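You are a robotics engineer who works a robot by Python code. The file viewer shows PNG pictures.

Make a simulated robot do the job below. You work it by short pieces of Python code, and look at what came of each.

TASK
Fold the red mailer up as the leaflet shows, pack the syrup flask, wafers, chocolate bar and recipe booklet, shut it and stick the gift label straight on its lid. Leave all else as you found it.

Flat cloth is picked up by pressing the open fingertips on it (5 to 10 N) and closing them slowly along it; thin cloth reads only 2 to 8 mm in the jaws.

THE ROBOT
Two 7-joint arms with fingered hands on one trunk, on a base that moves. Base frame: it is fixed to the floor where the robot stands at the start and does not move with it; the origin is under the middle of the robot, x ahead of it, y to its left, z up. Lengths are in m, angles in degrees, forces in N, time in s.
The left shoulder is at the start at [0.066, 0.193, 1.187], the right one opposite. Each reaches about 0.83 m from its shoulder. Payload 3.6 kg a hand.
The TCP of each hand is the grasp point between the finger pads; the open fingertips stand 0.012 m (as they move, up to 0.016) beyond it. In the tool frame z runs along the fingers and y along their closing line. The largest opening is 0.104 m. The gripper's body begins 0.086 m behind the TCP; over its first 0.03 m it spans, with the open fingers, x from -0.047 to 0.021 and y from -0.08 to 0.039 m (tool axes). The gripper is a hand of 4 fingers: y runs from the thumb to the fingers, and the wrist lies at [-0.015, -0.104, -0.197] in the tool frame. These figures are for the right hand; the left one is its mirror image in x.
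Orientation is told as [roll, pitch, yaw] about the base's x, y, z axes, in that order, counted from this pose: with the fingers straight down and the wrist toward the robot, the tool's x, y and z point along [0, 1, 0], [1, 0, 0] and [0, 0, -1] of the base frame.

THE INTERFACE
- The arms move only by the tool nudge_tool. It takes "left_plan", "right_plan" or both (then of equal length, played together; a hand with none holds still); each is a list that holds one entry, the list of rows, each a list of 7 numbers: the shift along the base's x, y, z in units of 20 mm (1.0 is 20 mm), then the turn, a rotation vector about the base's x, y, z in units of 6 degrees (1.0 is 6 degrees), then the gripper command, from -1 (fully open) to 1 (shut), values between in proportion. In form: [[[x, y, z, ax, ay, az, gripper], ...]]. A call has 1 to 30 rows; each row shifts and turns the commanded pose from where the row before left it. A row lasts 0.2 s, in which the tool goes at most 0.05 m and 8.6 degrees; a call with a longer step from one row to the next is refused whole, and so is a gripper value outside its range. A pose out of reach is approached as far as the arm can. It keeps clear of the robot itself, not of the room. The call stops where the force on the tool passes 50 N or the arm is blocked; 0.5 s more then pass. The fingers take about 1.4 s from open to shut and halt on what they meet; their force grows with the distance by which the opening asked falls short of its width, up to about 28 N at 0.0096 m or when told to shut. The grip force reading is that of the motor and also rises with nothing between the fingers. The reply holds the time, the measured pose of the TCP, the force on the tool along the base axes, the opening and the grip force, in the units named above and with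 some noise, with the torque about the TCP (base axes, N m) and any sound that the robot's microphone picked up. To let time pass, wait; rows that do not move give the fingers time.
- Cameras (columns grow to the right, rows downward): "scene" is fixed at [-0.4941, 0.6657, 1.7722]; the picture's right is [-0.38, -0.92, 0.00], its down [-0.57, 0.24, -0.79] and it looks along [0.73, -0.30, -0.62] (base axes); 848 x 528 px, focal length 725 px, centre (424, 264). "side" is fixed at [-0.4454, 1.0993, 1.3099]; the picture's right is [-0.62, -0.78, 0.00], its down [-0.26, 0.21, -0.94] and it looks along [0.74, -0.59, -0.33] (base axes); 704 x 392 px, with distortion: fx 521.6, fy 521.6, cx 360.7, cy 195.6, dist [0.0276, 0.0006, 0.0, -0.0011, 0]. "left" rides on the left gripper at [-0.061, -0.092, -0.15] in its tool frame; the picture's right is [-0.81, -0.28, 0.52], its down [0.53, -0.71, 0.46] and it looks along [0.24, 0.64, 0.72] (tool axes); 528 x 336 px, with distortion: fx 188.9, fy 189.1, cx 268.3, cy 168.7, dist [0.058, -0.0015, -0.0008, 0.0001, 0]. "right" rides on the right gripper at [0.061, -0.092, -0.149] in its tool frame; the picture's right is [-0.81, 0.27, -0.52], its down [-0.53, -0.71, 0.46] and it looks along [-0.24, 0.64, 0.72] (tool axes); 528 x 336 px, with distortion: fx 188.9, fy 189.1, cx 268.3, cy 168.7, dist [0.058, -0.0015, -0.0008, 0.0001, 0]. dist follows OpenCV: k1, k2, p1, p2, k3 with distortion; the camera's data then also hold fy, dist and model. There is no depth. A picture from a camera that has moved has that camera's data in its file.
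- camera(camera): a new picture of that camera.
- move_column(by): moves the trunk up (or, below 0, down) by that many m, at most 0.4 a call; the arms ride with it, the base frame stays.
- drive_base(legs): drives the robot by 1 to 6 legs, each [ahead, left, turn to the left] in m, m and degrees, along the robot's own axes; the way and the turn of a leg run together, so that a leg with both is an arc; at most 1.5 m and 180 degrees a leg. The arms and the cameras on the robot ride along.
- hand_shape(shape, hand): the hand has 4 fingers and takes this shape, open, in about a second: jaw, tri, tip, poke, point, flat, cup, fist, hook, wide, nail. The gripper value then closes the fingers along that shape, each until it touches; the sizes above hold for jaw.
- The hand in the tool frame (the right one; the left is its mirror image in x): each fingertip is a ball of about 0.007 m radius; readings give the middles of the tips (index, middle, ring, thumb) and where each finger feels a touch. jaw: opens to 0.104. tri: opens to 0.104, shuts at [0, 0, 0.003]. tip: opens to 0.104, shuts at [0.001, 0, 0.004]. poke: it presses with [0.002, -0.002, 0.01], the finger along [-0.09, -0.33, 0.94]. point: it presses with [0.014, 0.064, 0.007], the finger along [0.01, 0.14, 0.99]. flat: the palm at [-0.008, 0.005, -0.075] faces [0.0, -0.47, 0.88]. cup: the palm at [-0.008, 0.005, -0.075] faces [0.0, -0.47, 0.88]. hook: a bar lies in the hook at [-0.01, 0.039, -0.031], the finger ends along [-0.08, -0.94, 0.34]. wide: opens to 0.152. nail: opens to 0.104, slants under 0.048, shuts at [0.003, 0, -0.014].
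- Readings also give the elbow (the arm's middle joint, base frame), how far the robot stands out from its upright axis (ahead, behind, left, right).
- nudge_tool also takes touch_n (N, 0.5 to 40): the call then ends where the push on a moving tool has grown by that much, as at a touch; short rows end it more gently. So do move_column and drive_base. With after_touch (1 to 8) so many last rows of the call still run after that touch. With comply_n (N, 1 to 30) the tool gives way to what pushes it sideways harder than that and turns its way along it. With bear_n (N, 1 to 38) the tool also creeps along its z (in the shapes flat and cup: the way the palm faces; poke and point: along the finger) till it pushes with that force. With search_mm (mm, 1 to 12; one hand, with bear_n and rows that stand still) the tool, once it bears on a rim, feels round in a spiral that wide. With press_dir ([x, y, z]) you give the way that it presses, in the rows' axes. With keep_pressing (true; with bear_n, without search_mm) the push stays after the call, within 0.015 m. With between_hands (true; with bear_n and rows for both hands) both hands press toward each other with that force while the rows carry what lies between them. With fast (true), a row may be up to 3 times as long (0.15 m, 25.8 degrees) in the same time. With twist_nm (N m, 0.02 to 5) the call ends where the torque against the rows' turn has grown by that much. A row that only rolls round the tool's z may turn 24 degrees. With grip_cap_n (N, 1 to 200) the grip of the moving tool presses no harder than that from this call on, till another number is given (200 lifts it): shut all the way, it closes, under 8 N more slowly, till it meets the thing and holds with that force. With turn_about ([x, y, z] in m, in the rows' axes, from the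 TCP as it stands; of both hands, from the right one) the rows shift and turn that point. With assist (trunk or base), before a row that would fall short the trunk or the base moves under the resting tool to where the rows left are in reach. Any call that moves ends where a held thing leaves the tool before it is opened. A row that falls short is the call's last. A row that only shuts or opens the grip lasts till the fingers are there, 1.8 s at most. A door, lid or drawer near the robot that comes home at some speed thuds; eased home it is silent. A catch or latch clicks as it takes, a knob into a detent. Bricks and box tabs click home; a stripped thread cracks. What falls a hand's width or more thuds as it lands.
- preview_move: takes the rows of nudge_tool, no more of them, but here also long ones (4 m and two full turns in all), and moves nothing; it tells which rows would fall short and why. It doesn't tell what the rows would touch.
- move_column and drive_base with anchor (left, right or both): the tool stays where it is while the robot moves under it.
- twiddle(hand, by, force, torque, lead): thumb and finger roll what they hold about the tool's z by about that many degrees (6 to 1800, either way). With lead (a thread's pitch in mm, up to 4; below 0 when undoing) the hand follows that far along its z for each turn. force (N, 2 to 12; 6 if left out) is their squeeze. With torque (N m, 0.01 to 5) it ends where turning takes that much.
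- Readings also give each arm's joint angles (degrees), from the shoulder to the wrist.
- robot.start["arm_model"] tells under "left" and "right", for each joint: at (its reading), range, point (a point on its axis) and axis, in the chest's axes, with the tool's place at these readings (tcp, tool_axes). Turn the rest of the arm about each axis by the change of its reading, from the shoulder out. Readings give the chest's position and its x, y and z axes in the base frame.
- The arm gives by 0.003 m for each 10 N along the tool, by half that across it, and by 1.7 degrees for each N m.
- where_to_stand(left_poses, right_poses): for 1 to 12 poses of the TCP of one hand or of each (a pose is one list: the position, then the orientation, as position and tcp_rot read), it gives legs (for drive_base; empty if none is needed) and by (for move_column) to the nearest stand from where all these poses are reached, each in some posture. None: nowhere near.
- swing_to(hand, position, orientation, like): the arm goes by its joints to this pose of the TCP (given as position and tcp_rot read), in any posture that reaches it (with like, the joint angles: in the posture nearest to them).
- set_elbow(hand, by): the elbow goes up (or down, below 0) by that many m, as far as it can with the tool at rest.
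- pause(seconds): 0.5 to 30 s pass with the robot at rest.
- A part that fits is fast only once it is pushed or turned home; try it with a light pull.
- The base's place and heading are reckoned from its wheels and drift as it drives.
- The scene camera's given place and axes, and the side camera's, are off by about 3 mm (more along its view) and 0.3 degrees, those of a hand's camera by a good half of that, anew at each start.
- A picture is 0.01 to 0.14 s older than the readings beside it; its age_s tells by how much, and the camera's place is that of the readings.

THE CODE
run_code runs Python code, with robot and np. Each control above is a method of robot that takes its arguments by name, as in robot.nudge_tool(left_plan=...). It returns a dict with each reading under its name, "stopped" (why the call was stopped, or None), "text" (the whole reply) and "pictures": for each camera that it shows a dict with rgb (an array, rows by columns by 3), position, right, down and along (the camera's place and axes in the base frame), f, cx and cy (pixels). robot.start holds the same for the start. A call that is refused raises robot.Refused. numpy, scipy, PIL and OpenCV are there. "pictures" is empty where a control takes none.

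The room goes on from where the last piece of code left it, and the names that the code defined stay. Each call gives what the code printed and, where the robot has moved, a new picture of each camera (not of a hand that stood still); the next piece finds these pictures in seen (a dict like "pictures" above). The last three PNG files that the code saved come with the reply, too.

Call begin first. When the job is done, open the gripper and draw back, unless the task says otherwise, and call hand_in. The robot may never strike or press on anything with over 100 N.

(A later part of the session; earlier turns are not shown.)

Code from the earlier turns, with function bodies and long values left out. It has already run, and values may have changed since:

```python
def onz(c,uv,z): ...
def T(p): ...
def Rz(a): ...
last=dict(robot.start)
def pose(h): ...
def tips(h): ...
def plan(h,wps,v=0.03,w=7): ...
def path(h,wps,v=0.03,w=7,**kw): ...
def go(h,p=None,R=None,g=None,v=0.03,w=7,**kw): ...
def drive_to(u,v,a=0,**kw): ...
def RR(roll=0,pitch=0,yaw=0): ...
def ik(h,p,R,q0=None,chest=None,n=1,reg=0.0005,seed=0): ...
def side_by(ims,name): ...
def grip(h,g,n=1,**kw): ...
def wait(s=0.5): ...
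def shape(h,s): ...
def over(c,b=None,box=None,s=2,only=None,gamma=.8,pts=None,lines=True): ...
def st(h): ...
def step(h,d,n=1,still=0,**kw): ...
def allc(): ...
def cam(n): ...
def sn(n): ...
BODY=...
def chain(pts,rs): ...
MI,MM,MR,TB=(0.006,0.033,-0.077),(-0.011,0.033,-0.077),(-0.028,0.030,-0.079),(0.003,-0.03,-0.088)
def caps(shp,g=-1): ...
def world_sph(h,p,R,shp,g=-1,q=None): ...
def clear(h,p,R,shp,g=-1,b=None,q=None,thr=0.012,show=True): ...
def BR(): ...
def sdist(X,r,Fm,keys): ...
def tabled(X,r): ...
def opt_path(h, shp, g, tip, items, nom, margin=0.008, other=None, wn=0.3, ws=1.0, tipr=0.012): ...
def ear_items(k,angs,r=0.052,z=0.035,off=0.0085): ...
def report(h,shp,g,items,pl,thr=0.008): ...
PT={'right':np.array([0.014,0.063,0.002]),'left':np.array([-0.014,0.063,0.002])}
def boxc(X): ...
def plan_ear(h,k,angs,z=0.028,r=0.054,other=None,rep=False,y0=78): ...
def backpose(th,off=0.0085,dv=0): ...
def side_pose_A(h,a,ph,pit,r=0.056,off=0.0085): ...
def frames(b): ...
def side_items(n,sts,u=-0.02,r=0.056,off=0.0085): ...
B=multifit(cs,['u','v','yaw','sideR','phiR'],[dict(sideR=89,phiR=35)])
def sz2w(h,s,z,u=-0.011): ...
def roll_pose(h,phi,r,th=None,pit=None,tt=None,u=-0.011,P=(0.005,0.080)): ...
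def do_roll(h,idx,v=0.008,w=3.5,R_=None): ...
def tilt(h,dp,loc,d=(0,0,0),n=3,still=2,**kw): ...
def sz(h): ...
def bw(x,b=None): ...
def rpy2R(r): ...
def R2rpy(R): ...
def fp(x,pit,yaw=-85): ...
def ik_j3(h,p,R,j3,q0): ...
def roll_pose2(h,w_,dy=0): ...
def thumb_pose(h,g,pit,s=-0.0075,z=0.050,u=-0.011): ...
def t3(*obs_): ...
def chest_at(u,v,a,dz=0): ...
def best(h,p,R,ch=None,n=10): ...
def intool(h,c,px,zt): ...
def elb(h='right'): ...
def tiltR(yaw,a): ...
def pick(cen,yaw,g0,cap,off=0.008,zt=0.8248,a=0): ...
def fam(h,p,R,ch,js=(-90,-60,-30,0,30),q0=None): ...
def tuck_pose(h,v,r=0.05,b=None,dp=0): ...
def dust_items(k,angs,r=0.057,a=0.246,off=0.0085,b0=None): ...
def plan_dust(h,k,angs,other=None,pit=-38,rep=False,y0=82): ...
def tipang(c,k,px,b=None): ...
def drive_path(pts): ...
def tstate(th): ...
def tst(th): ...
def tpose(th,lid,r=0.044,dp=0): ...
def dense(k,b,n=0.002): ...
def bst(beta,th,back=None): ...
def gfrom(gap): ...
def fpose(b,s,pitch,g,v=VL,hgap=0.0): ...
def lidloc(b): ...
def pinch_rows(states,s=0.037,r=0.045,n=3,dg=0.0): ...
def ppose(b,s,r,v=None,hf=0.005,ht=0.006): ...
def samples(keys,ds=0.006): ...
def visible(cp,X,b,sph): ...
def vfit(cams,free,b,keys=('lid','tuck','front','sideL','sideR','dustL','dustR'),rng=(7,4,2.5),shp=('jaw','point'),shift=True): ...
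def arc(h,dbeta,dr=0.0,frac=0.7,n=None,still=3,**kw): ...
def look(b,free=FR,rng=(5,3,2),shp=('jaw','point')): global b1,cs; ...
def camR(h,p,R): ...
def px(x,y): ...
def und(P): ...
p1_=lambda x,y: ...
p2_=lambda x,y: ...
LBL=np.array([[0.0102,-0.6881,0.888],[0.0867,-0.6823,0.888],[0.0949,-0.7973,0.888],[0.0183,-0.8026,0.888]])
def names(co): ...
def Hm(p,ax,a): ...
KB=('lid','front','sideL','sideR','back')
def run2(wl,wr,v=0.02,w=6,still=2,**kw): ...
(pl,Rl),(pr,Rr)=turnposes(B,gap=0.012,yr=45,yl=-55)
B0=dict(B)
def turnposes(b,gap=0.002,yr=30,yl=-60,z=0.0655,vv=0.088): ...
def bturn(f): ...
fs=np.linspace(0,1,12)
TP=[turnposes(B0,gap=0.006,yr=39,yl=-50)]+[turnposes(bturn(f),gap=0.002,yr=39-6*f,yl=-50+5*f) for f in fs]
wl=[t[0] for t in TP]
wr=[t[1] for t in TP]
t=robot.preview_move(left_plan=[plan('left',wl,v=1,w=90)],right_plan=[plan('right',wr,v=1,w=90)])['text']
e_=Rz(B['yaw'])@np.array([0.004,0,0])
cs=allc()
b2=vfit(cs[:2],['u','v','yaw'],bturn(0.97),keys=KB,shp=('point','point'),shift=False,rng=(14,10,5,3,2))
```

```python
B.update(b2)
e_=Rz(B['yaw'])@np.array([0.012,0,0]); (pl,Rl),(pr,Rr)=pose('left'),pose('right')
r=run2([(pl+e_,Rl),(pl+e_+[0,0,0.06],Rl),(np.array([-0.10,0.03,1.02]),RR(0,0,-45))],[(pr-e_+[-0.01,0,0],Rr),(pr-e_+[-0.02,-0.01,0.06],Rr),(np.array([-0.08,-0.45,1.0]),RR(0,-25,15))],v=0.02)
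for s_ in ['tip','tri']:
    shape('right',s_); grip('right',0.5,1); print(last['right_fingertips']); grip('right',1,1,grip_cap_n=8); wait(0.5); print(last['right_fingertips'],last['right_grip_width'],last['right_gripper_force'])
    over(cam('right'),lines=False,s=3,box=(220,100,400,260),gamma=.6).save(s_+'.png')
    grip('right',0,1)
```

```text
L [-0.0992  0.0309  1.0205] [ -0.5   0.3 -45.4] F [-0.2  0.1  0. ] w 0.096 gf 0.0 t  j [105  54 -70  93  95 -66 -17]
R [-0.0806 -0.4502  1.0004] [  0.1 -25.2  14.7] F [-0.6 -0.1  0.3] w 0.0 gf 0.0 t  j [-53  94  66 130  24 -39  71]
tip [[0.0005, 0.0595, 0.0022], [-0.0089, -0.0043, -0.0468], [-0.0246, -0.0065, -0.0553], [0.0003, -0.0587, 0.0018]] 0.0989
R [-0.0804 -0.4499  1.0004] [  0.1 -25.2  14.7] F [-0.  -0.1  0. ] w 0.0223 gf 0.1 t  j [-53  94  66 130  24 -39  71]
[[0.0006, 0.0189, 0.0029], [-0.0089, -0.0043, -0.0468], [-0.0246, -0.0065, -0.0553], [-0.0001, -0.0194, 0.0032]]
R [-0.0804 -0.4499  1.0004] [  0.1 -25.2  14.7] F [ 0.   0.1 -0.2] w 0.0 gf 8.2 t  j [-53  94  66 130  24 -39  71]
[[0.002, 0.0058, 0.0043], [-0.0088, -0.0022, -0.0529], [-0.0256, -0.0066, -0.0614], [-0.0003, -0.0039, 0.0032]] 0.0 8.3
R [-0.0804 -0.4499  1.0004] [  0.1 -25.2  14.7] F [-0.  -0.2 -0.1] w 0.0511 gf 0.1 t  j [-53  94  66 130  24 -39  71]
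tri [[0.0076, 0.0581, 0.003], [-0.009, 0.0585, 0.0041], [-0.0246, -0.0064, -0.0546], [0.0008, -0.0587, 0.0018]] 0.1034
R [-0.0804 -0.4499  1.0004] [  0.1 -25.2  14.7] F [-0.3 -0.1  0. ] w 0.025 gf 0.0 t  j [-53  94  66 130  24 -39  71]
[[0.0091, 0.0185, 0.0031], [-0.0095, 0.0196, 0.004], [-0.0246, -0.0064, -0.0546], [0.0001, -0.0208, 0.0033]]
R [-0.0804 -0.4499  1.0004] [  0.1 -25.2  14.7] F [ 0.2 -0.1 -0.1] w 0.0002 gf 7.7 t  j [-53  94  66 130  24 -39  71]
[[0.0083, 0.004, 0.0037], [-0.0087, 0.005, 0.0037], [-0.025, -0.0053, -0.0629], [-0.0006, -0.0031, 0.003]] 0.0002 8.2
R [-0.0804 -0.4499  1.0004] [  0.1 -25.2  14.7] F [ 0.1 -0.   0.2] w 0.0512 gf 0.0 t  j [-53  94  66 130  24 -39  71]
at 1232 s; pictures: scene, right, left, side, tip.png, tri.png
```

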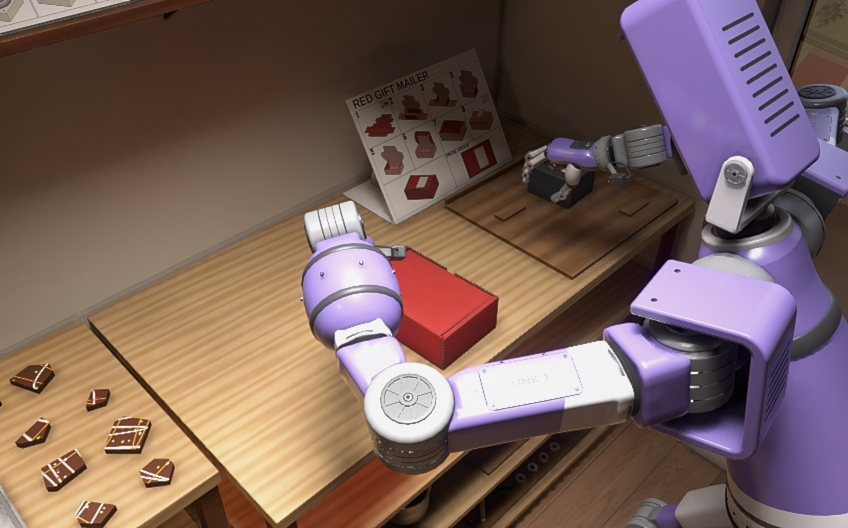

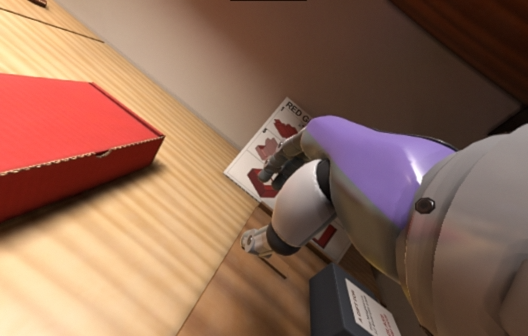

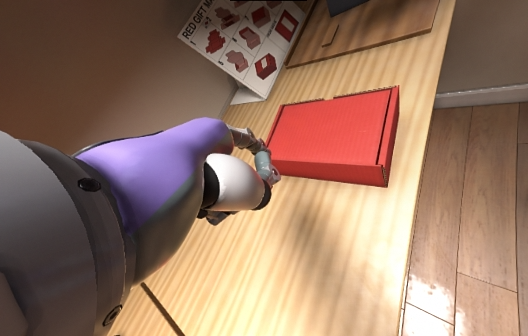

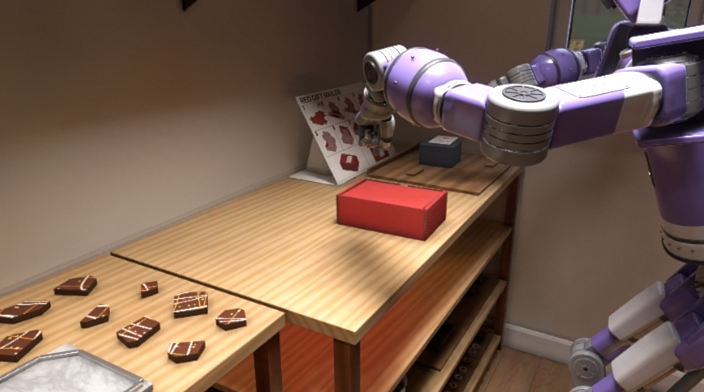

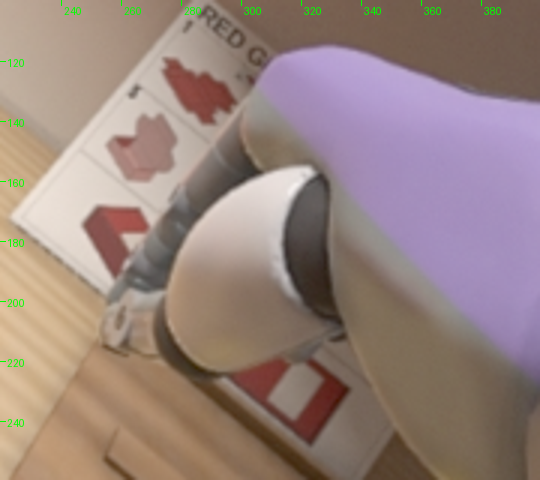

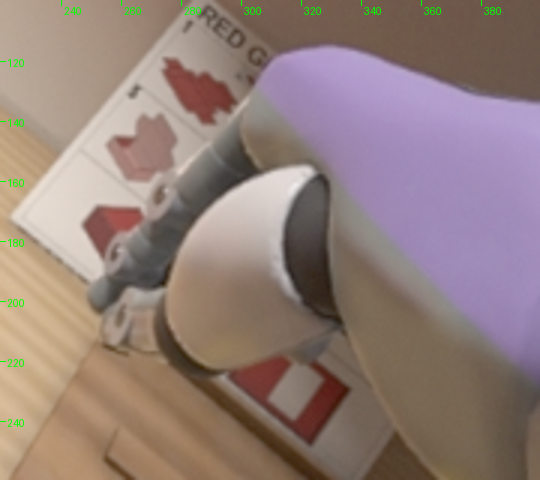

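```python
for q_ in [(620,211),(646,205),(497,215),(525,209),(573,277),(677,200)]: print(q_,T(onz(cs[2],q_,0.816)).round(3))
print(BODY)
_caps=caps
def caps(shp,g=-1):
    if shp=='tri':
        t=0.007+0.052*(1-g)/2
        def fing(M,x,z=0.004): return chain([M,(x,0.022+0.52*t+0.004,-0.033),(x,0.006+0.85*t+0.002,-0.010),(x,t,z)],[.008,.0075,.007])
        return fing(MI,0.009)+fing(MM,-0.009)+chain([TB,(0,-0.035-0.3*t,-0.058),(0,-0.014-0.78*t,-0.018),(0,-t,0.003)],[.015,.009,.0075])+chain([MR,(-0.026,0.0,-0.034),(-0.025,-0.006,-0.055)],[.008,.008])+BODY
    return _caps(shp,g)
def boxd(X,lo,hi):
    d=np.maximum(np.maximum(np.array(lo)-X,X-np.array(hi)),0); return np.linalg.norm(d,axis=1)
LY=4.1; LO=LBL[3].copy()
def lab2t(x,LO_=None): return (LO if LO_ is None else LO_)+Rz(LY)@np.array(x,float)
def dispclear(p,R,g,q=None):
    X,rr,loc=world_sph('right',p,R,'tri',g,q); Xl=(X-LO)@Rz(LY); o={}
    for n,dd in [('block',boxd(Xl,[-0.021,0.034,-0.08],[0.096,0.14,0])),('bar',boxd(Xl,[-0.012,0.025,-0.005],[0.089,0.034,0])),('tray',boxd(X,[-0.19,-0.89,0.8],[0.17,-0.48,0.82])),('table',boxd(X,[-0.201,-1,0.7],[0.5,0.3,0.8])),('sill',boxd(X,[-1.5,-1,0.92],[-0.17,-0.86,0.99])),('wall',X[:,1]+0.935)]:
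        d=dd-rr; i=d.argmin(); o[n]=(round(d[i],4),(loc[i]*1000).round().tolist())
    print(o)
for pitch in [-70,-66,-62]:
    R=RR(0,pitch,LY+3); p=lab2t([0.012,0.0135,0])-R@np.array([0,0,0.0035]); q=ik('right',p,R,q0=np.array([13,60,-10,60,60,50,20.]),chest=chest_at(-0.559,-0.269,15))[0][1]
    print(pitch,p.round(4),q.round(0)); dispclear(p,R,0.5); dispclear(p,R,1)
r=drive_to(-0.559,-0.275,14); st('left'); st('right')
```

```text
(620, 211) [-0.105 -0.742  0.816]
(646, 205) [-0.134 -0.807  0.816]
(497, 215) [ 0.085 -0.526  0.816]
(525, 209) [ 0.056 -0.591  0.816]
(573, 277) [-0.174 -0.467  0.816]
(677, 200) [-0.174 -0.879  0.816]
[((0.004, 0.03, -0.081), (-0.03, 0.027, -0.081), 0.012), ((0.004, 0.03, -0.081), (0.0, -0.04, -0.122), 0.014), ((-0.03, 0.027, -0.081), (-0.028, -0.04, -0.122), 0.014), ((-0.013, -0.04, -0.12), (-0.015, -0.07, -0.152), 0.031), ((-0.015, -0.07, -0.152), (-0.015, -0.104, -0.197), 0.036), ((-0.035, -0.104, -0.197), (0.005, -0.104, -0.197), 0.043), ((0.061, -0.095, -0.152), (0.061, -0.095, -0.152), 0.017), ((0.061, -0.095, -0.155), (0.01, -0.07, -0.155), 0.008)]
-70 [ 0.026  -0.7887  0.8892] [13. 58. -3. 46. 38. 60. 33.]
{'block': (np.float64(0.0131), [0.0, -30.0, -18.0]), 'bar': (np.float64(0.0106), [0.0, -20.0, 3.0]), 'tray': (np.float64(-0.0042), [-35.0, -104.0, -197.0]), 'table': (np.float64(0.0158), [-35.0, -104.0, -197.0]), 'sill': (np.float64(0.0189), [-35.0, -104.0, -197.0]), 'wall': (np.float64(0.0413), [-35.0, -104.0, -197.0])}
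{'block': (np.float64(0.006), [9.0, 7.0, 4.0]), 'bar': (np.float64(-0.0002), [9.0, 7.0, 4.0]), 'tray': (np.float64(-0.0042), [-35.0, -104.0, -197.0]), 'table': (np.float64(0.0158), [-35.0, -104.0, -197.0]), 'sill': (np.float64(0.0189), [-35.0, -104.0, -197.0]), 'wall': (np.float64(0.0413), [-35.0, -104.0, -197.0])}
-66 [ 0.0261 -0.7887  0.8894] [ 7. 62. -4. 52. 44. 56. 31.]
{'block': (np.float64(0.0132), [0.0, -30.0, -18.0]), 'bar': (np.float64(0.0102), [0.0, -20.0, 3.0]), 'tray': (np.float64(0.0115), [-35.0, -104.0, -197.0]), 'table': (np.float64(0.0315), [-35.0, -104.0, -197.0]), 'sill': (np.float64(0.0034), [-35.0, -104.0, -197.0]), 'wall': (np.float64(0.0411), [-35.0, -104.0, -197.0])}
{'block': (np.float64(0.0059), [9.0, 7.0, 4.0]), 'bar': (np.float64(-0.0004), [9.0, 7.0, 4.0]), 'tray': (np.float64(0.0115), [-35.0, -104.0, -197.0]), 'table': (np.float64(0.0315), [-35.0, -104.0, -197.0]), 'sill': (np.float64(0.0034), [-35.0, -104.0, -197.0]), 'wall': (np.float64(0.0411), [-35.0, -104.0, -197.0])}
-62 [ 0.0262 -0.7887  0.8896] [ 4. 57. 12. 57. 26. 47. 39.]
{'block': (np.float64(0.0132), [0.0, -30.0, -18.0]), 'bar': (np.float64(0.0097), [0.0, -26.0, -10.0]), 'tray': (np.float64(0.0273), [-35.0, -104.0, -197.0]), 'table': (np.float64(0.0473), [-35.0, -104.0, -197.0]), 'sill': (np.float64(-0.0119), [-35.0, -104.0, -197.0]), 'wall': (np.float64(0.0411), [-35.0, -104.0, -197.0])}
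{'block': (np.float64(0.0058), [9.0, 7.0, 4.0]), 'bar': (np.float64(-0.0006), [9.0, 7.0, 4.0]), 'tray': (np.float64(0.0273), [-35.0, -104.0, -197.0]), 'table': (np.float64(0.0473), [-35.0, -104.0, -197.0]), 'sill': (np.float64(-0.0119), [-35.0, -104.0, -197.0]), 'wall': (np.float64(0.0411), [-35.0, -104.0, -197.0])}
(array([-0.5563, -0.2758]), np.float64(13.846639739531817))
L [-0.0586  0.0425  1.0194] [ -0.4   0.3 -39.4] F [-0.2 -0.1  0. ] w 0.096 gf 0.2 t  j [105  54 -70  93  95 -66 -17]
R [ 0.0108 -0.4321  1.0009] [  0.1 -25.2  20.7] F [-0.1  0.4 -0.5] w 0.0517 gf 0.1 t  j [-53  94  66 130  24 -39  71]
at 1234 s; pictures: scene, right, left, side
```

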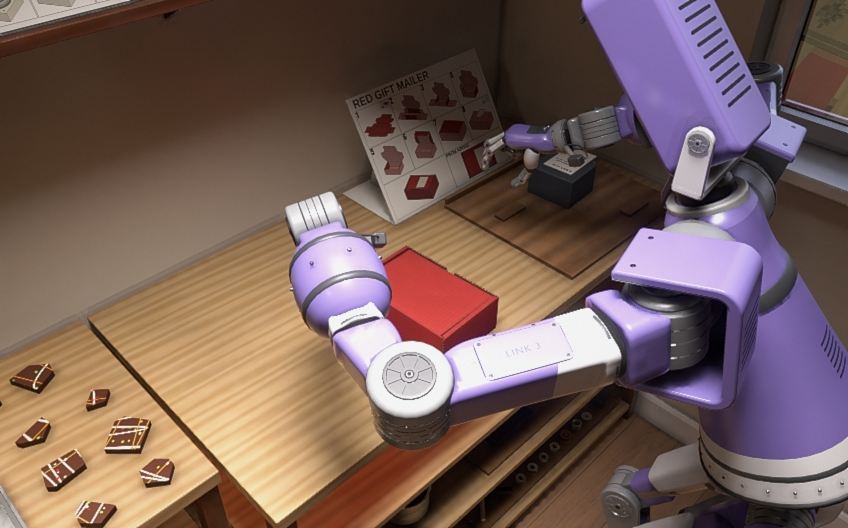

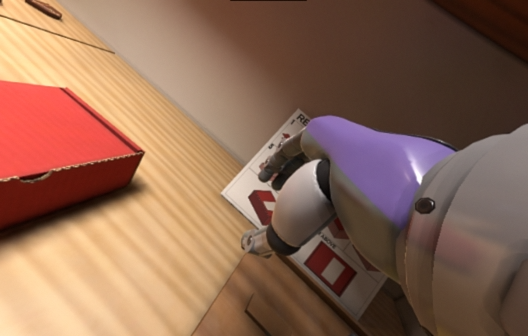

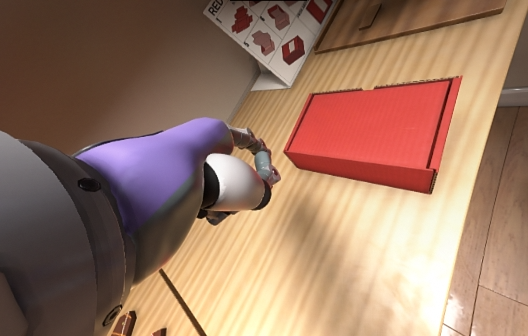

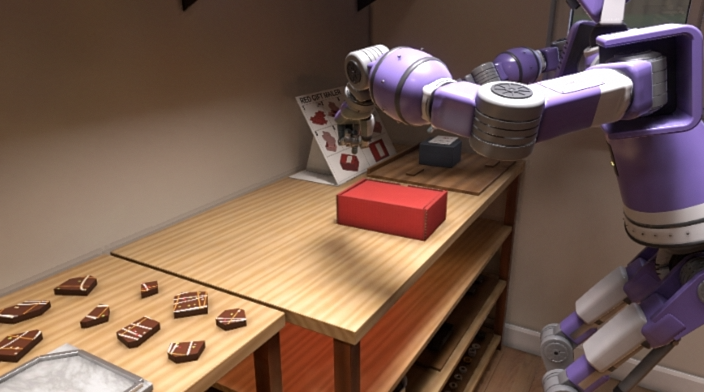

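```python
RP=RR(0,-64,-6); pk=lab2t([0.012,0.0135,0])-RP@np.array([0,0,0.0035]); hd=Rz(-6)@np.array([1.,0,0])
for d_ in [0,0.02,0.04,0.07]: dispclear(pk-hd*d_,RP,0.4)
w=[(np.array([-0.04,-0.60,1.0]),RR(0,-35,0),0.4),(np.array([-0.05,-0.72,0.97]),RR(0,-52,-8),0.4),(pk-hd*0.075+[0,0.01,0.03],RR(0,-62,-8),0.4)]
t=robot.preview_move(right_plan=[plan('right',w+[(pk-hd*0.07,RP),(pk,RP)],v=0.04,w=7)])['text']; print(t)
if 'every row' in t:
    for w_ in w:
        r=path('right',[w_],v=0.02,w=6); elb('right'); dispclear(*pose('right'),0.4,np.array(last['right_joint angles']))
        if r['stopped'] or T(np.array(last['right_elbow']))[1]<-0.79: break
wait(0.5); cs=allc(); over(cs[1],lines=False,s=3,gamma=.7,pts=LBL).save('a.png')
```

```text
{'block': (np.float64(0.0057), [0.0, -32.0, -18.0]), 'bar': (np.float64(0.0084), [0.0, -32.0, -18.0]), 'tray': (np.float64(0.0196), [5.0, -104.0, -197.0]), 'table': (np.float64(0.0394), [-35.0, -104.0, -197.0]), 'sill': (np.float64(0.0282), [-35.0, -104.0, -197.0]), 'wall': (np.float64(0.0925), [-35.0, -104.0, -197.0])}
{'block': (np.float64(0.0069), [0.0, -24.0, -1.0]), 'bar': (np.float64(0.0098), [0.0, -23.0, 3.0]), 'tray': (np.float64(0.0241), [5.0, -104.0, -197.0]), 'table': (np.float64(0.0405), [5.0, -104.0, -197.0]), 'sill': (np.float64(0.03), [-35.0, -104.0, -197.0]), 'wall': (np.float64(0.0946), [-35.0, -104.0, -197.0])}
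{'block': (np.float64(0.0128), [0.0, -23.0, 3.0]), 'bar': (np.float64(0.0134), [9.0, 23.0, 4.0]), 'tray': (np.float64(0.0337), [5.0, -104.0, -197.0]), 'table': (np.float64(0.046), [5.0, -104.0, -197.0]), 'sill': (np.float64(0.0318), [-35.0, -104.0, -197.0]), 'wall': (np.float64(0.0967), [-35.0, -104.0, -197.0])}
{'block': (np.float64(0.0244), [9.0, 23.0, 4.0]), 'bar': (np.float64(0.0318), [9.0, 23.0, 4.0]), 'tray': (np.float64(0.0393), [61.0, -95.0, -152.0]), 'table': (np.float64(0.055), [61.0, -95.0, -152.0]), 'sill': (np.float64(0.0345), [-35.0, -104.0, -197.0]), 'wall': (np.float64(0.0998), [-35.0, -104.0, -197.0])}
every row is in reach
right fingertips at the last pose, as now bent (base frame): [[0.783, -0.279, 0.917], [0.788, -0.296, 0.917], [0.724, -0.331, 0.907], [0.756, -0.296, 0.857]]
R [-0.0401 -0.6     0.9999] [ -0.1 -35.   -0.3] F [1.  0.1 0.5] w 0.0298 gf 0.0 t  j [-46  61  58 136   8 -36  72]
   elbow [-0.489 -0.751  1.135] [0.617, 0.26, 0.503, 0.548]
{'block': (np.float64(0.1167), [0.0, -23.0, 3.0]), 'bar': (np.float64(0.1956), [-9.0, 23.0, 4.0]), 'tray': (np.float64(0.157), [0.0, -23.0, 3.0]), 'table': (np.float64(0.177), [0.0, -23.0, 3.0]), 'sill': (np.float64(0.1151), [9000.0, 9000.0, 9000.0]), 'wall': (np.float64(0.1182), [9000.0, 9000.0, 9000.0])}
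R [-0.0493 -0.7192  0.969 ] [  0.3 -51.8  -8.2] F [-0.  -1.2  0.5] w 0.0319 gf 0.0 t  j [-23  37  46 118 -18 -10  73]
   elbow [-0.555 -0.687  1.02 ] [0.617, 0.26, 0.503, 0.589]
{'block': (np.float64(0.0728), [0.0, -23.0, 3.0]), 'bar': (np.float64(0.0958), [0.0, -23.0, 3.0]), 'tray': (np.float64(0.1219), [0.0, -23.0, 3.0]), 'table': (np.float64(0.1419), [0.0, -23.0, 3.0]), 'sill': (np.float64(0.0945), [-35.0, -104.0, -197.0]), 'wall': (np.float64(0.1682), [-35.0, -104.0, -197.0])}
R [-0.0478 -0.7701  0.9201] [ -0.1 -62.3  -7.4] F [-0.2 -0.   0.4] w 0.0319 gf 0.1 t  j [ -4  25  47  97 -24  18  64]
   elbow [-0.528 -0.622  0.938] [0.617, 0.26, 0.503, 0.636]
{'block': (np.float64(0.0439), [0.0, -23.0, 3.0]), 'bar': (np.float64(0.0529), [0.0, -23.0, 3.0]), 'tray': (np.float64(0.0712), [0.0, -23.0, 3.0]), 'table': (np.float64(0.0908), [61.0, -95.0, -152.0]), 'sill': (np.float64(0.041), [-35.0, -104.0, -197.0]), 'wall': (np.float64(0.116), [-35.0, -104.0, -197.0])}
at 1240 s; pictures: scene, right, side, a.png
```

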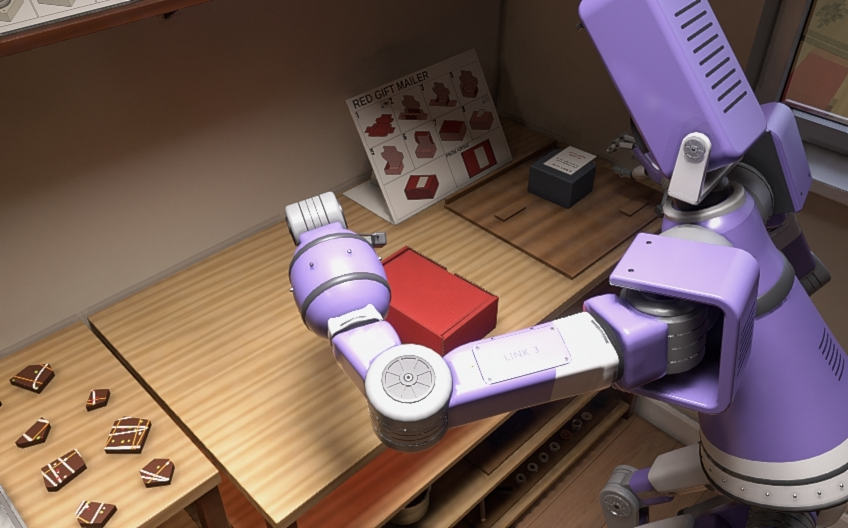

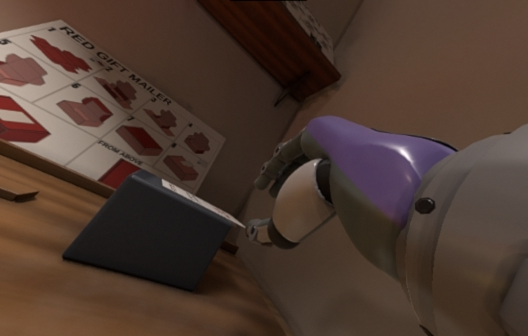

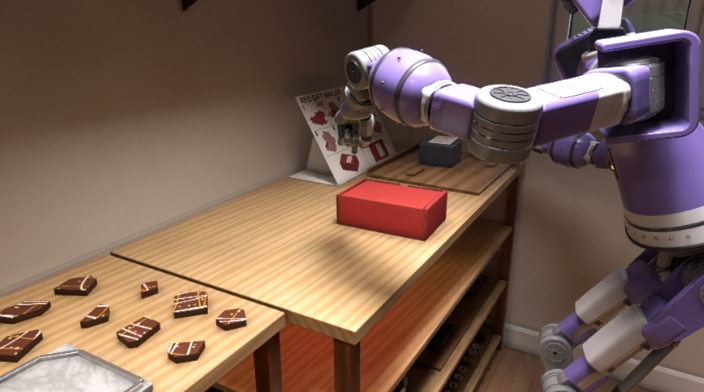

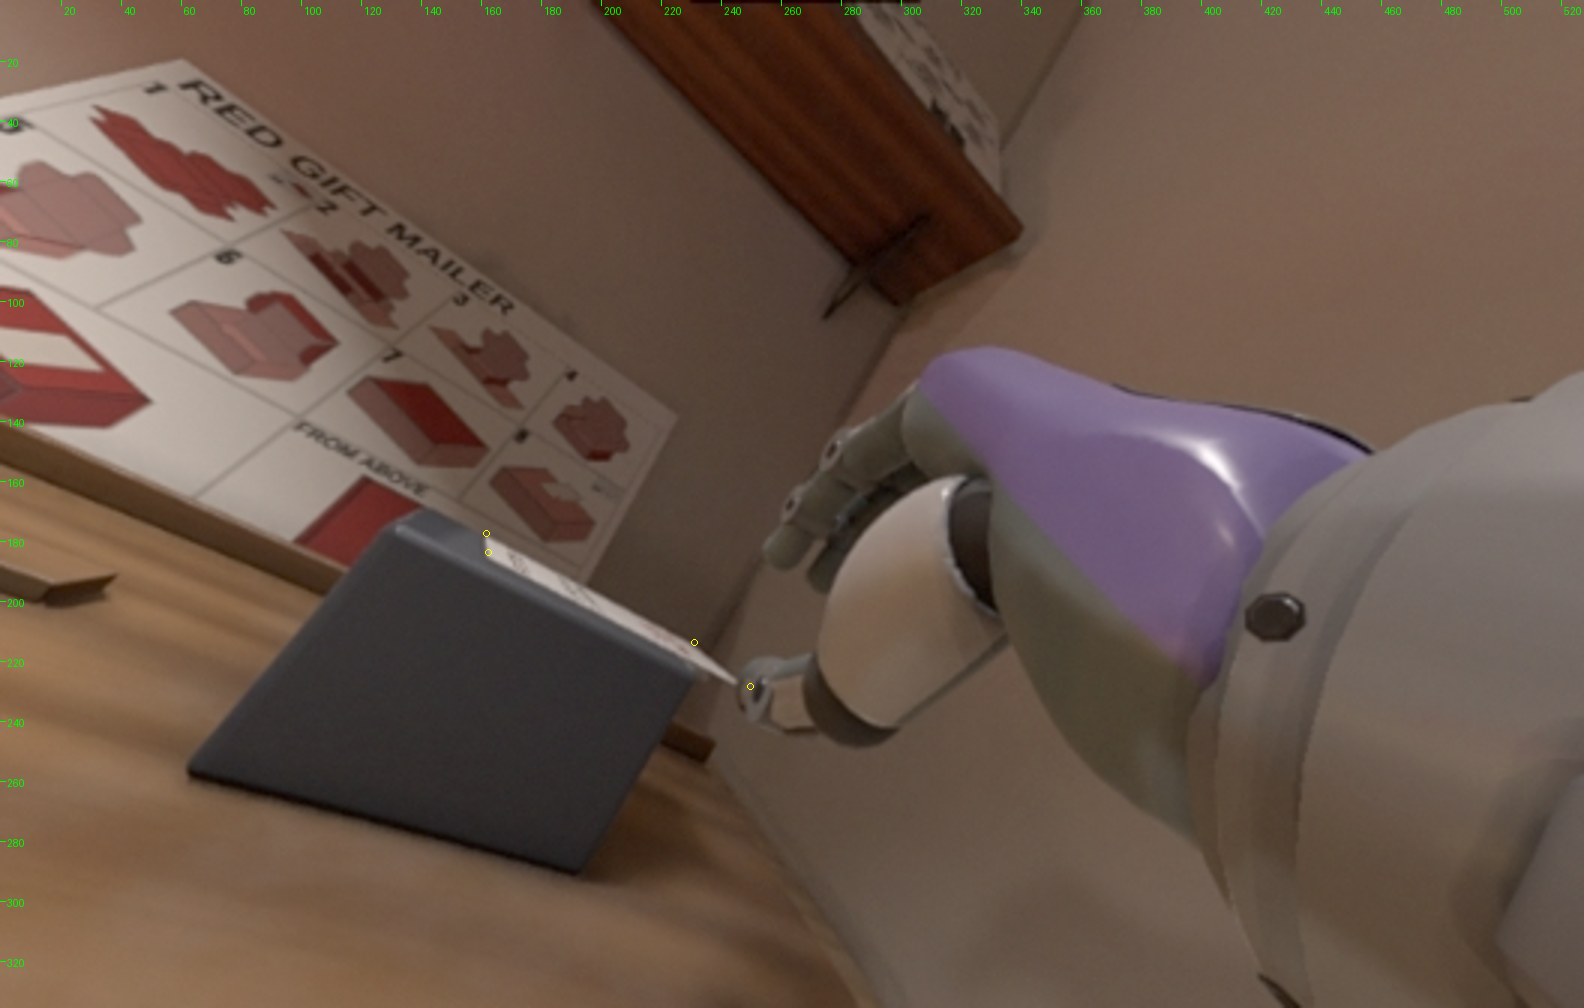

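```python
b2=vfit(cs[:1],['u','v','yaw'],B,keys=KB,shp=('point','tri'),shift=False,rng=(8,5,3,2)); print(B['u'],B['v'],B['yaw'])
cE1=cs[1]
r=path('right',[(pk-hd*0.06,RP,0.4),(pk-hd*0.035,RP)],v=0.01,w=4,touch_n=3); elb('right'); wait(0.5)
cs=allc(); side_by([over(cs[1],lines=False,s=5,gamma=.6,pts=LBL,box=(110,150,300,290)),over(cs[2],lines=False,s=6,gamma=.6,pts=LBL,box=(520,120,670,230))],'a.png')
```

```text
vfit {'u': -0.0407, 'v': -0.1636, 'yaw': 93.2} n [334] med 0.31 [[-0.0, -0.0]]
-0.038558303037730474 -0.16430153150499935 93.27863444394909
R [-0.0088 -0.7844  0.8896] [ -0.4 -64.1  -5.8] F [-0.1  0.   0.6] w 0.0319 gf 0.0 t  j [  8  27  45  81 -27  28  61]
   elbow [-0.469 -0.617  0.921] [0.617, 0.26, 0.503, 0.659]
at 1244 s; pictures: scene, right, side, a.png
```

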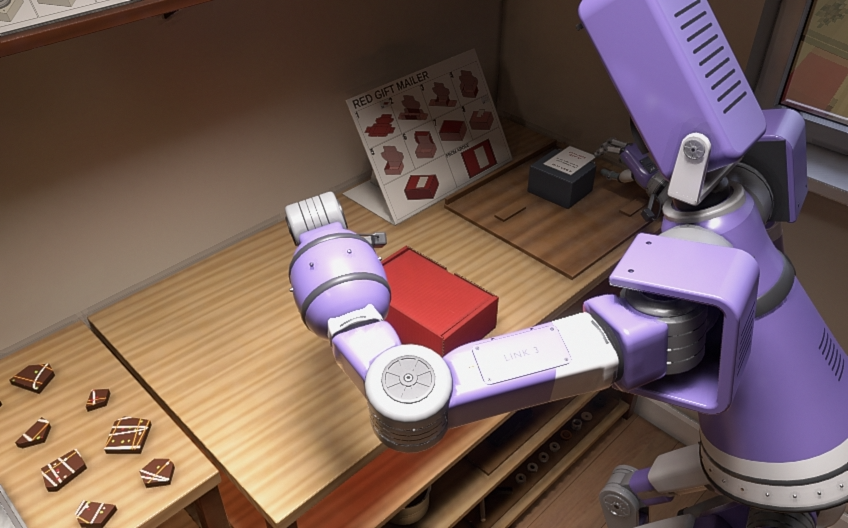

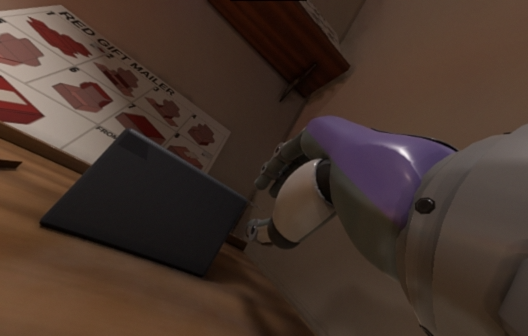

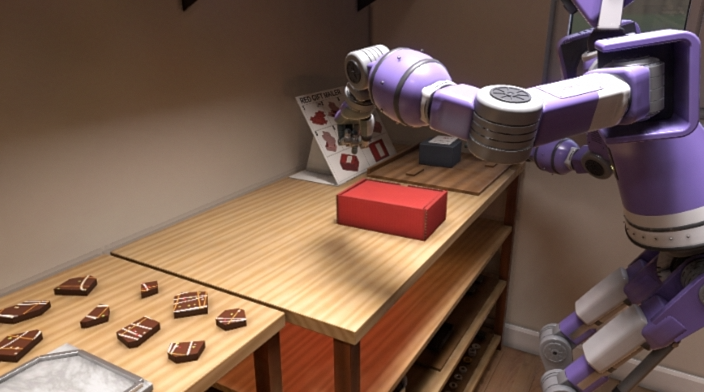

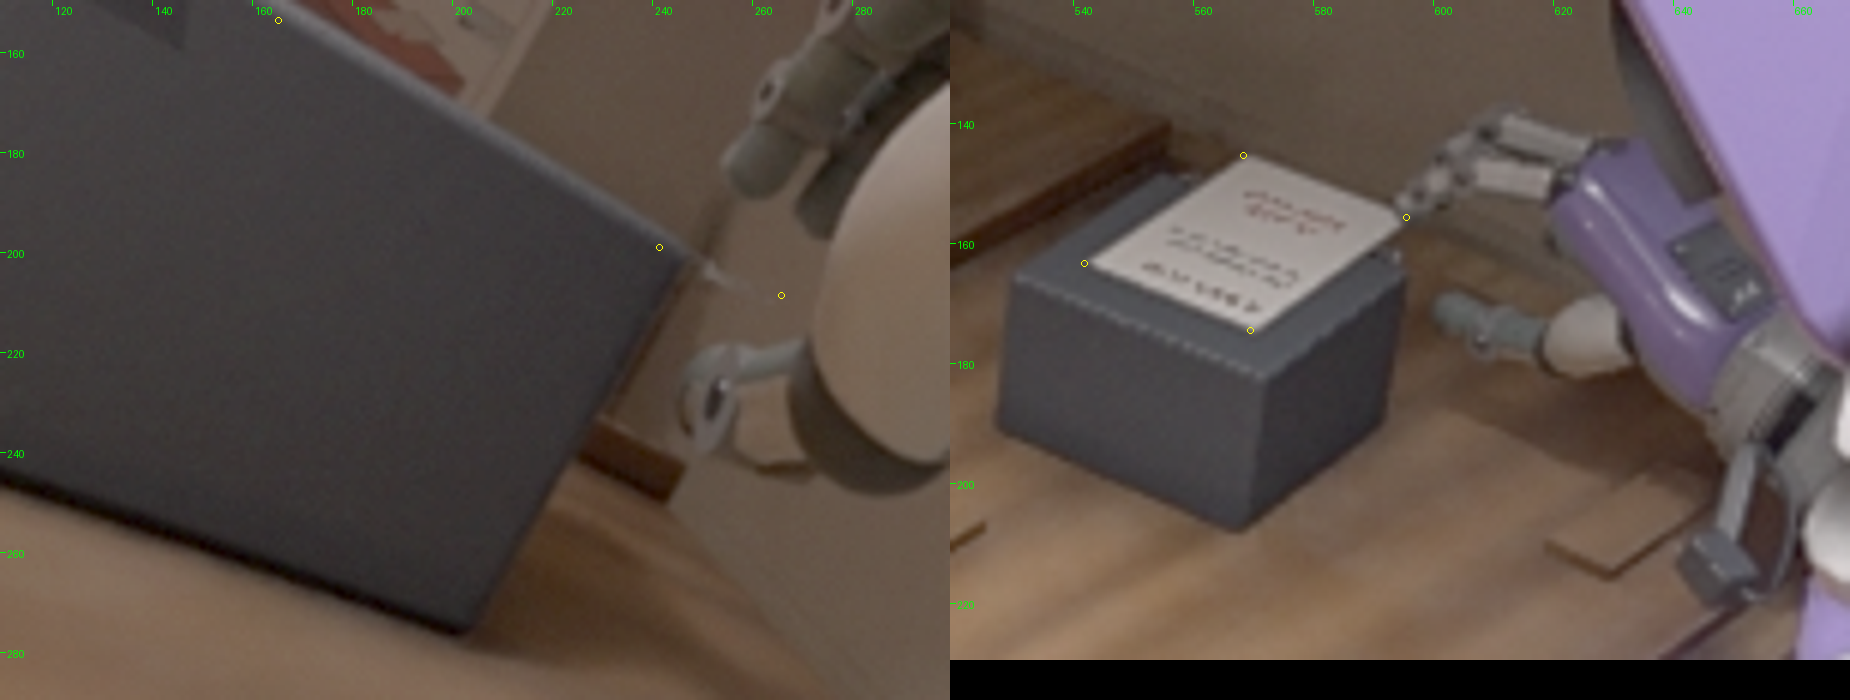

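```python
def enh(c,box,s,pts=None,lo=1,hi=99.5):
    im=c['rgb'].astype(float); sub=im[box[1]:box[3],box[0]:box[2]]; a,b_=np.percentile(sub,lo),np.percentile(sub,hi)
    c2=dict(c,rgb=np.clip((im-a)/(b_-a)*255,0,255).astype(np.uint8)); return over(c2,lines=False,box=box,s=s,gamma=0.9,pts=pts)
acc=np.mean([cam('right')['rgb'].astype(float) for _ in range(5)],0); cE2=dict(cs[1],rgb=acc)
P_=np.array([LBL[3],LBL[2],[0.0044,-0.7788,0.886],[0.1035,-0.7705,0.886],[-0.0045,-0.7695,0.886],[-0.0045,-0.7695,0.813]])
side_by([enh(cE2,(195,180,285,285),8,P_),enh(cE1,(180,195,270,300),8,P_)],'a.png')
```

```text
at 1244 s; pictures: a.png
```

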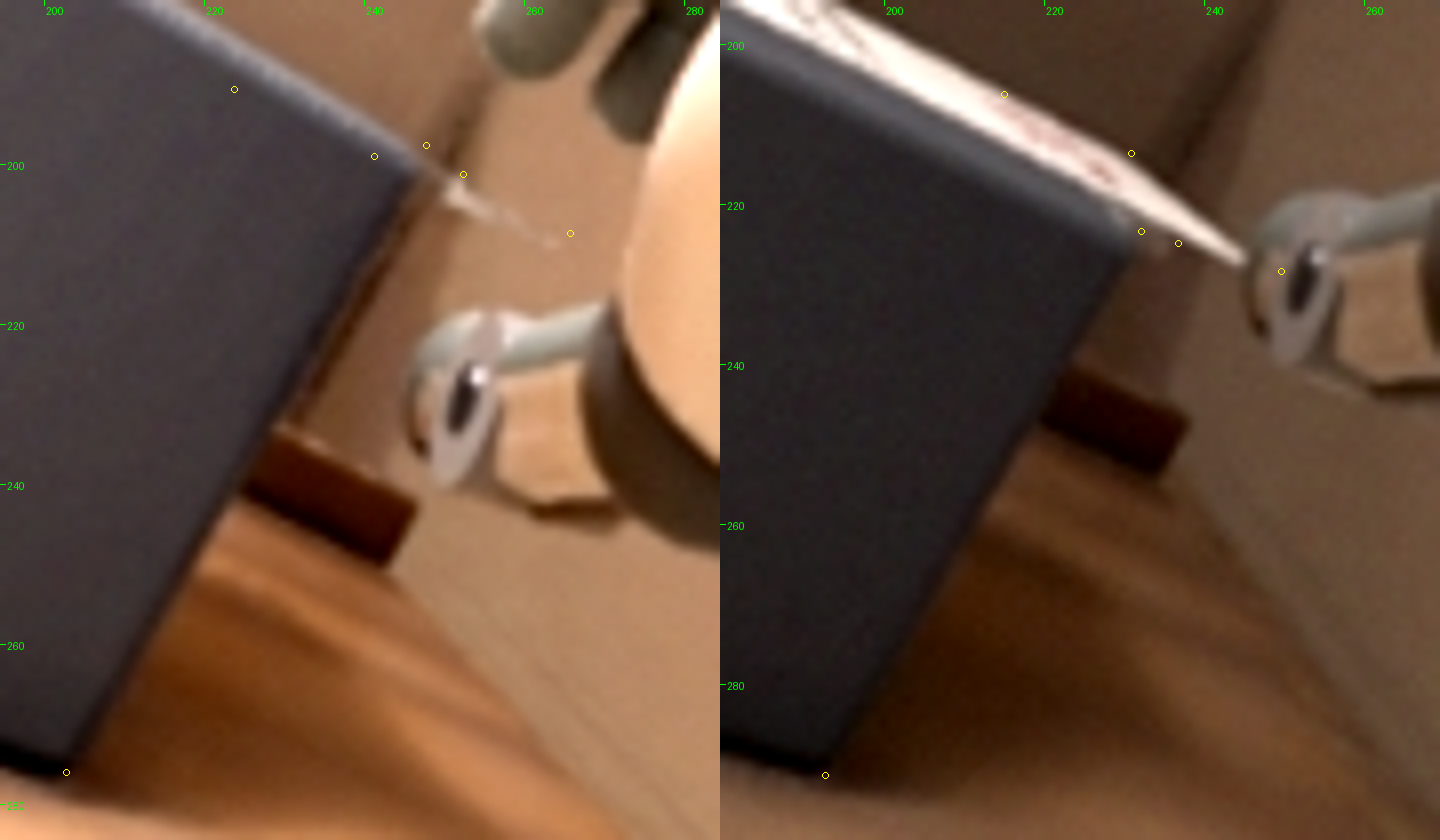

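```python
LO=LBL[3]+np.array([-0.001,0.0008,-0.001])
pk=lab2t([0.012,0.0135,0])-RP@np.array([0,0,0.0035])
r=go('right',pk,RP,v=0.005,touch_n=2.5); wait(0.5); st('right'); print(pk); elb('right')
print(((tips('right')-LO)@Rz(LY)).round(4))
cs=allc(); side_by([enh(cs[1],(190,150,320,270),7),over(cs[2],lines=False,s=7,gamma=.6,pts=tips('right'),box=(530,120,650,230))],'a.png')
```

```text
R [ 0.024  -0.7875  0.8882] [ -0.5 -64.1  -5.7] F [0.9 0.2 0.4] w 0.0319 gf 0.0 t  j [ 14  30  42  75 -27  28  59]
R [ 0.0237 -0.7876  0.8883] [ -0.5 -64.1  -5.8] F [-0.4 -0.2 -0.2] w 0.0319 gf 0.2 t  j [ 14  30  42  75 -27  28  59]
[ 0.0252 -0.7871  0.8885]
   elbow [-0.438 -0.621  0.925] [0.617, 0.26, 0.503, 0.67]
[[ 0.0221  0.0201  0.0201]
 [ 0.0198  0.0023  0.0204]
 [-0.0481 -0.0006  0.0192]
 [ 0.      0.0154 -0.0222]]
at 1246 s; pictures: scene, right, side, a.png
```

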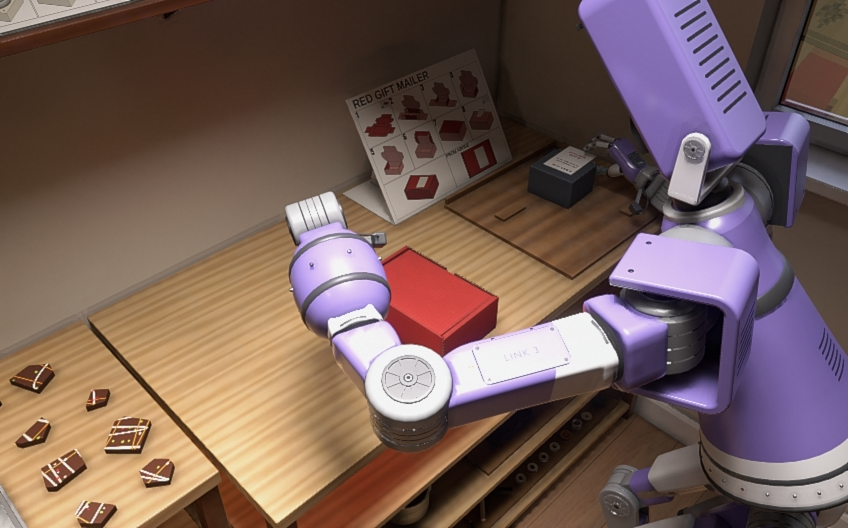

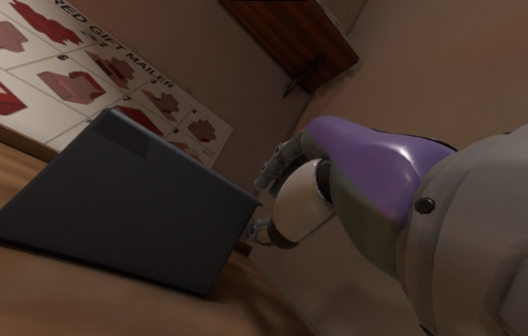

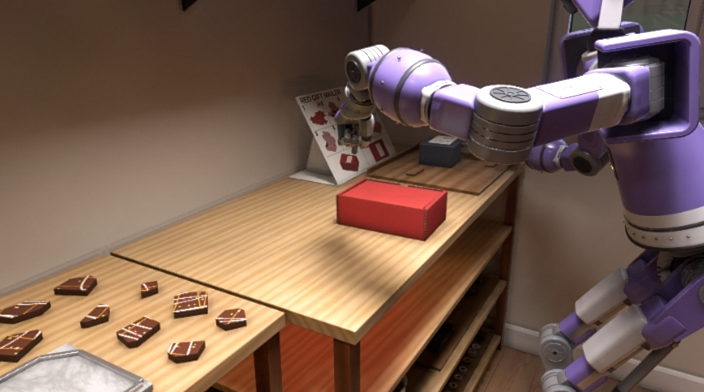

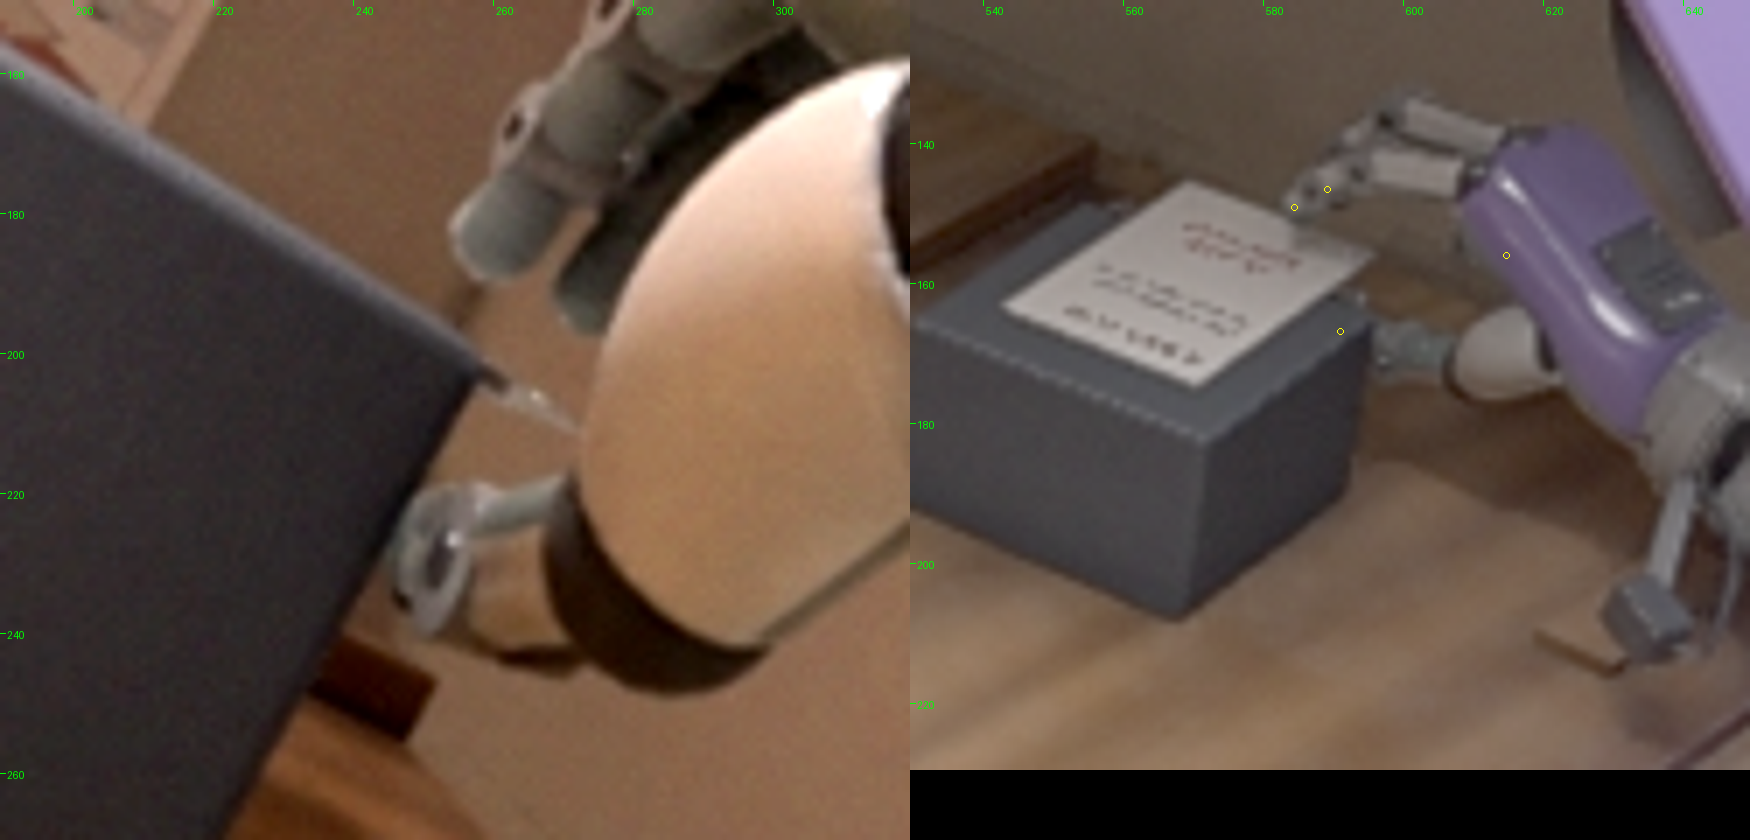

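```python
r=step('right',[0.0025,0.0003,0],n=2,still=2)
for g in [0.6,0.8]:
    r=grip('right',g,2,grip_cap_n=6)
r=grip('right',1,3,grip_cap_n=6); wait(0.6); st('right')
print(((tips('right')-LO)@Rz(LY)).round(4))
cs=allc(); side_by([enh(cs[1],(190,150,320,270),7),over(cs[2],lines=False,s=7,gamma=.6,box=(530,120,650,230))],'a.png')
```

```text
R [ 0.0258 -0.7871  0.8886] [ -0.4 -64.1  -5.8] F [0.4 0.1 0.1] w 0.0319 gf 0.0 t  j [ 15  30  42  74 -27  28  59]
R [ 0.0257 -0.7871  0.8886] [ -0.5 -64.1  -5.8] F [0.2 0.1 0.1] w 0.0217 gf 0.1 t  j [ 14  30  42  74 -27  28  59]
R [ 0.0257 -0.7871  0.8886] [ -0.4 -64.1  -5.8] F [-0.1  0.1 -0. ] w 0.0106 gf 0.1 t  j [ 14  30  42  74 -27  28  59]
R [ 0.0256 -0.7875  0.8887] [ -0.5 -64.2  -5.6] F [-0.  -0.8  0.4] w 0.0042 gf 6.1 t [[0.0077, 0.0012, 0.0062], [-0.0073, 0.0033, 0.0082], None, [0.0059, -0.0134, -0.017]] j [ 15  30  42  74 -27  28  59]
R [ 0.0256 -0.7875  0.8888] [ -0.5 -64.2  -5.6] F [ 0.2 -1.7 -0. ] w 0.0042 gf 6.0 t [[0.0083, 0.0019, 0.0062], [-0.0066, 0.0026, 0.0078], None, [0.0068, -0.0128, -0.0175]] j [ 15  30  42  74 -27  28  59]
[[ 0.017   0.0207  0.0065]
 [ 0.0129  0.0039  0.0071]
 [-0.054   0.0003  0.0258]
 [ 0.008   0.0132 -0.0048]]
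at 1252 s; pictures: scene, right, side, a.png
```

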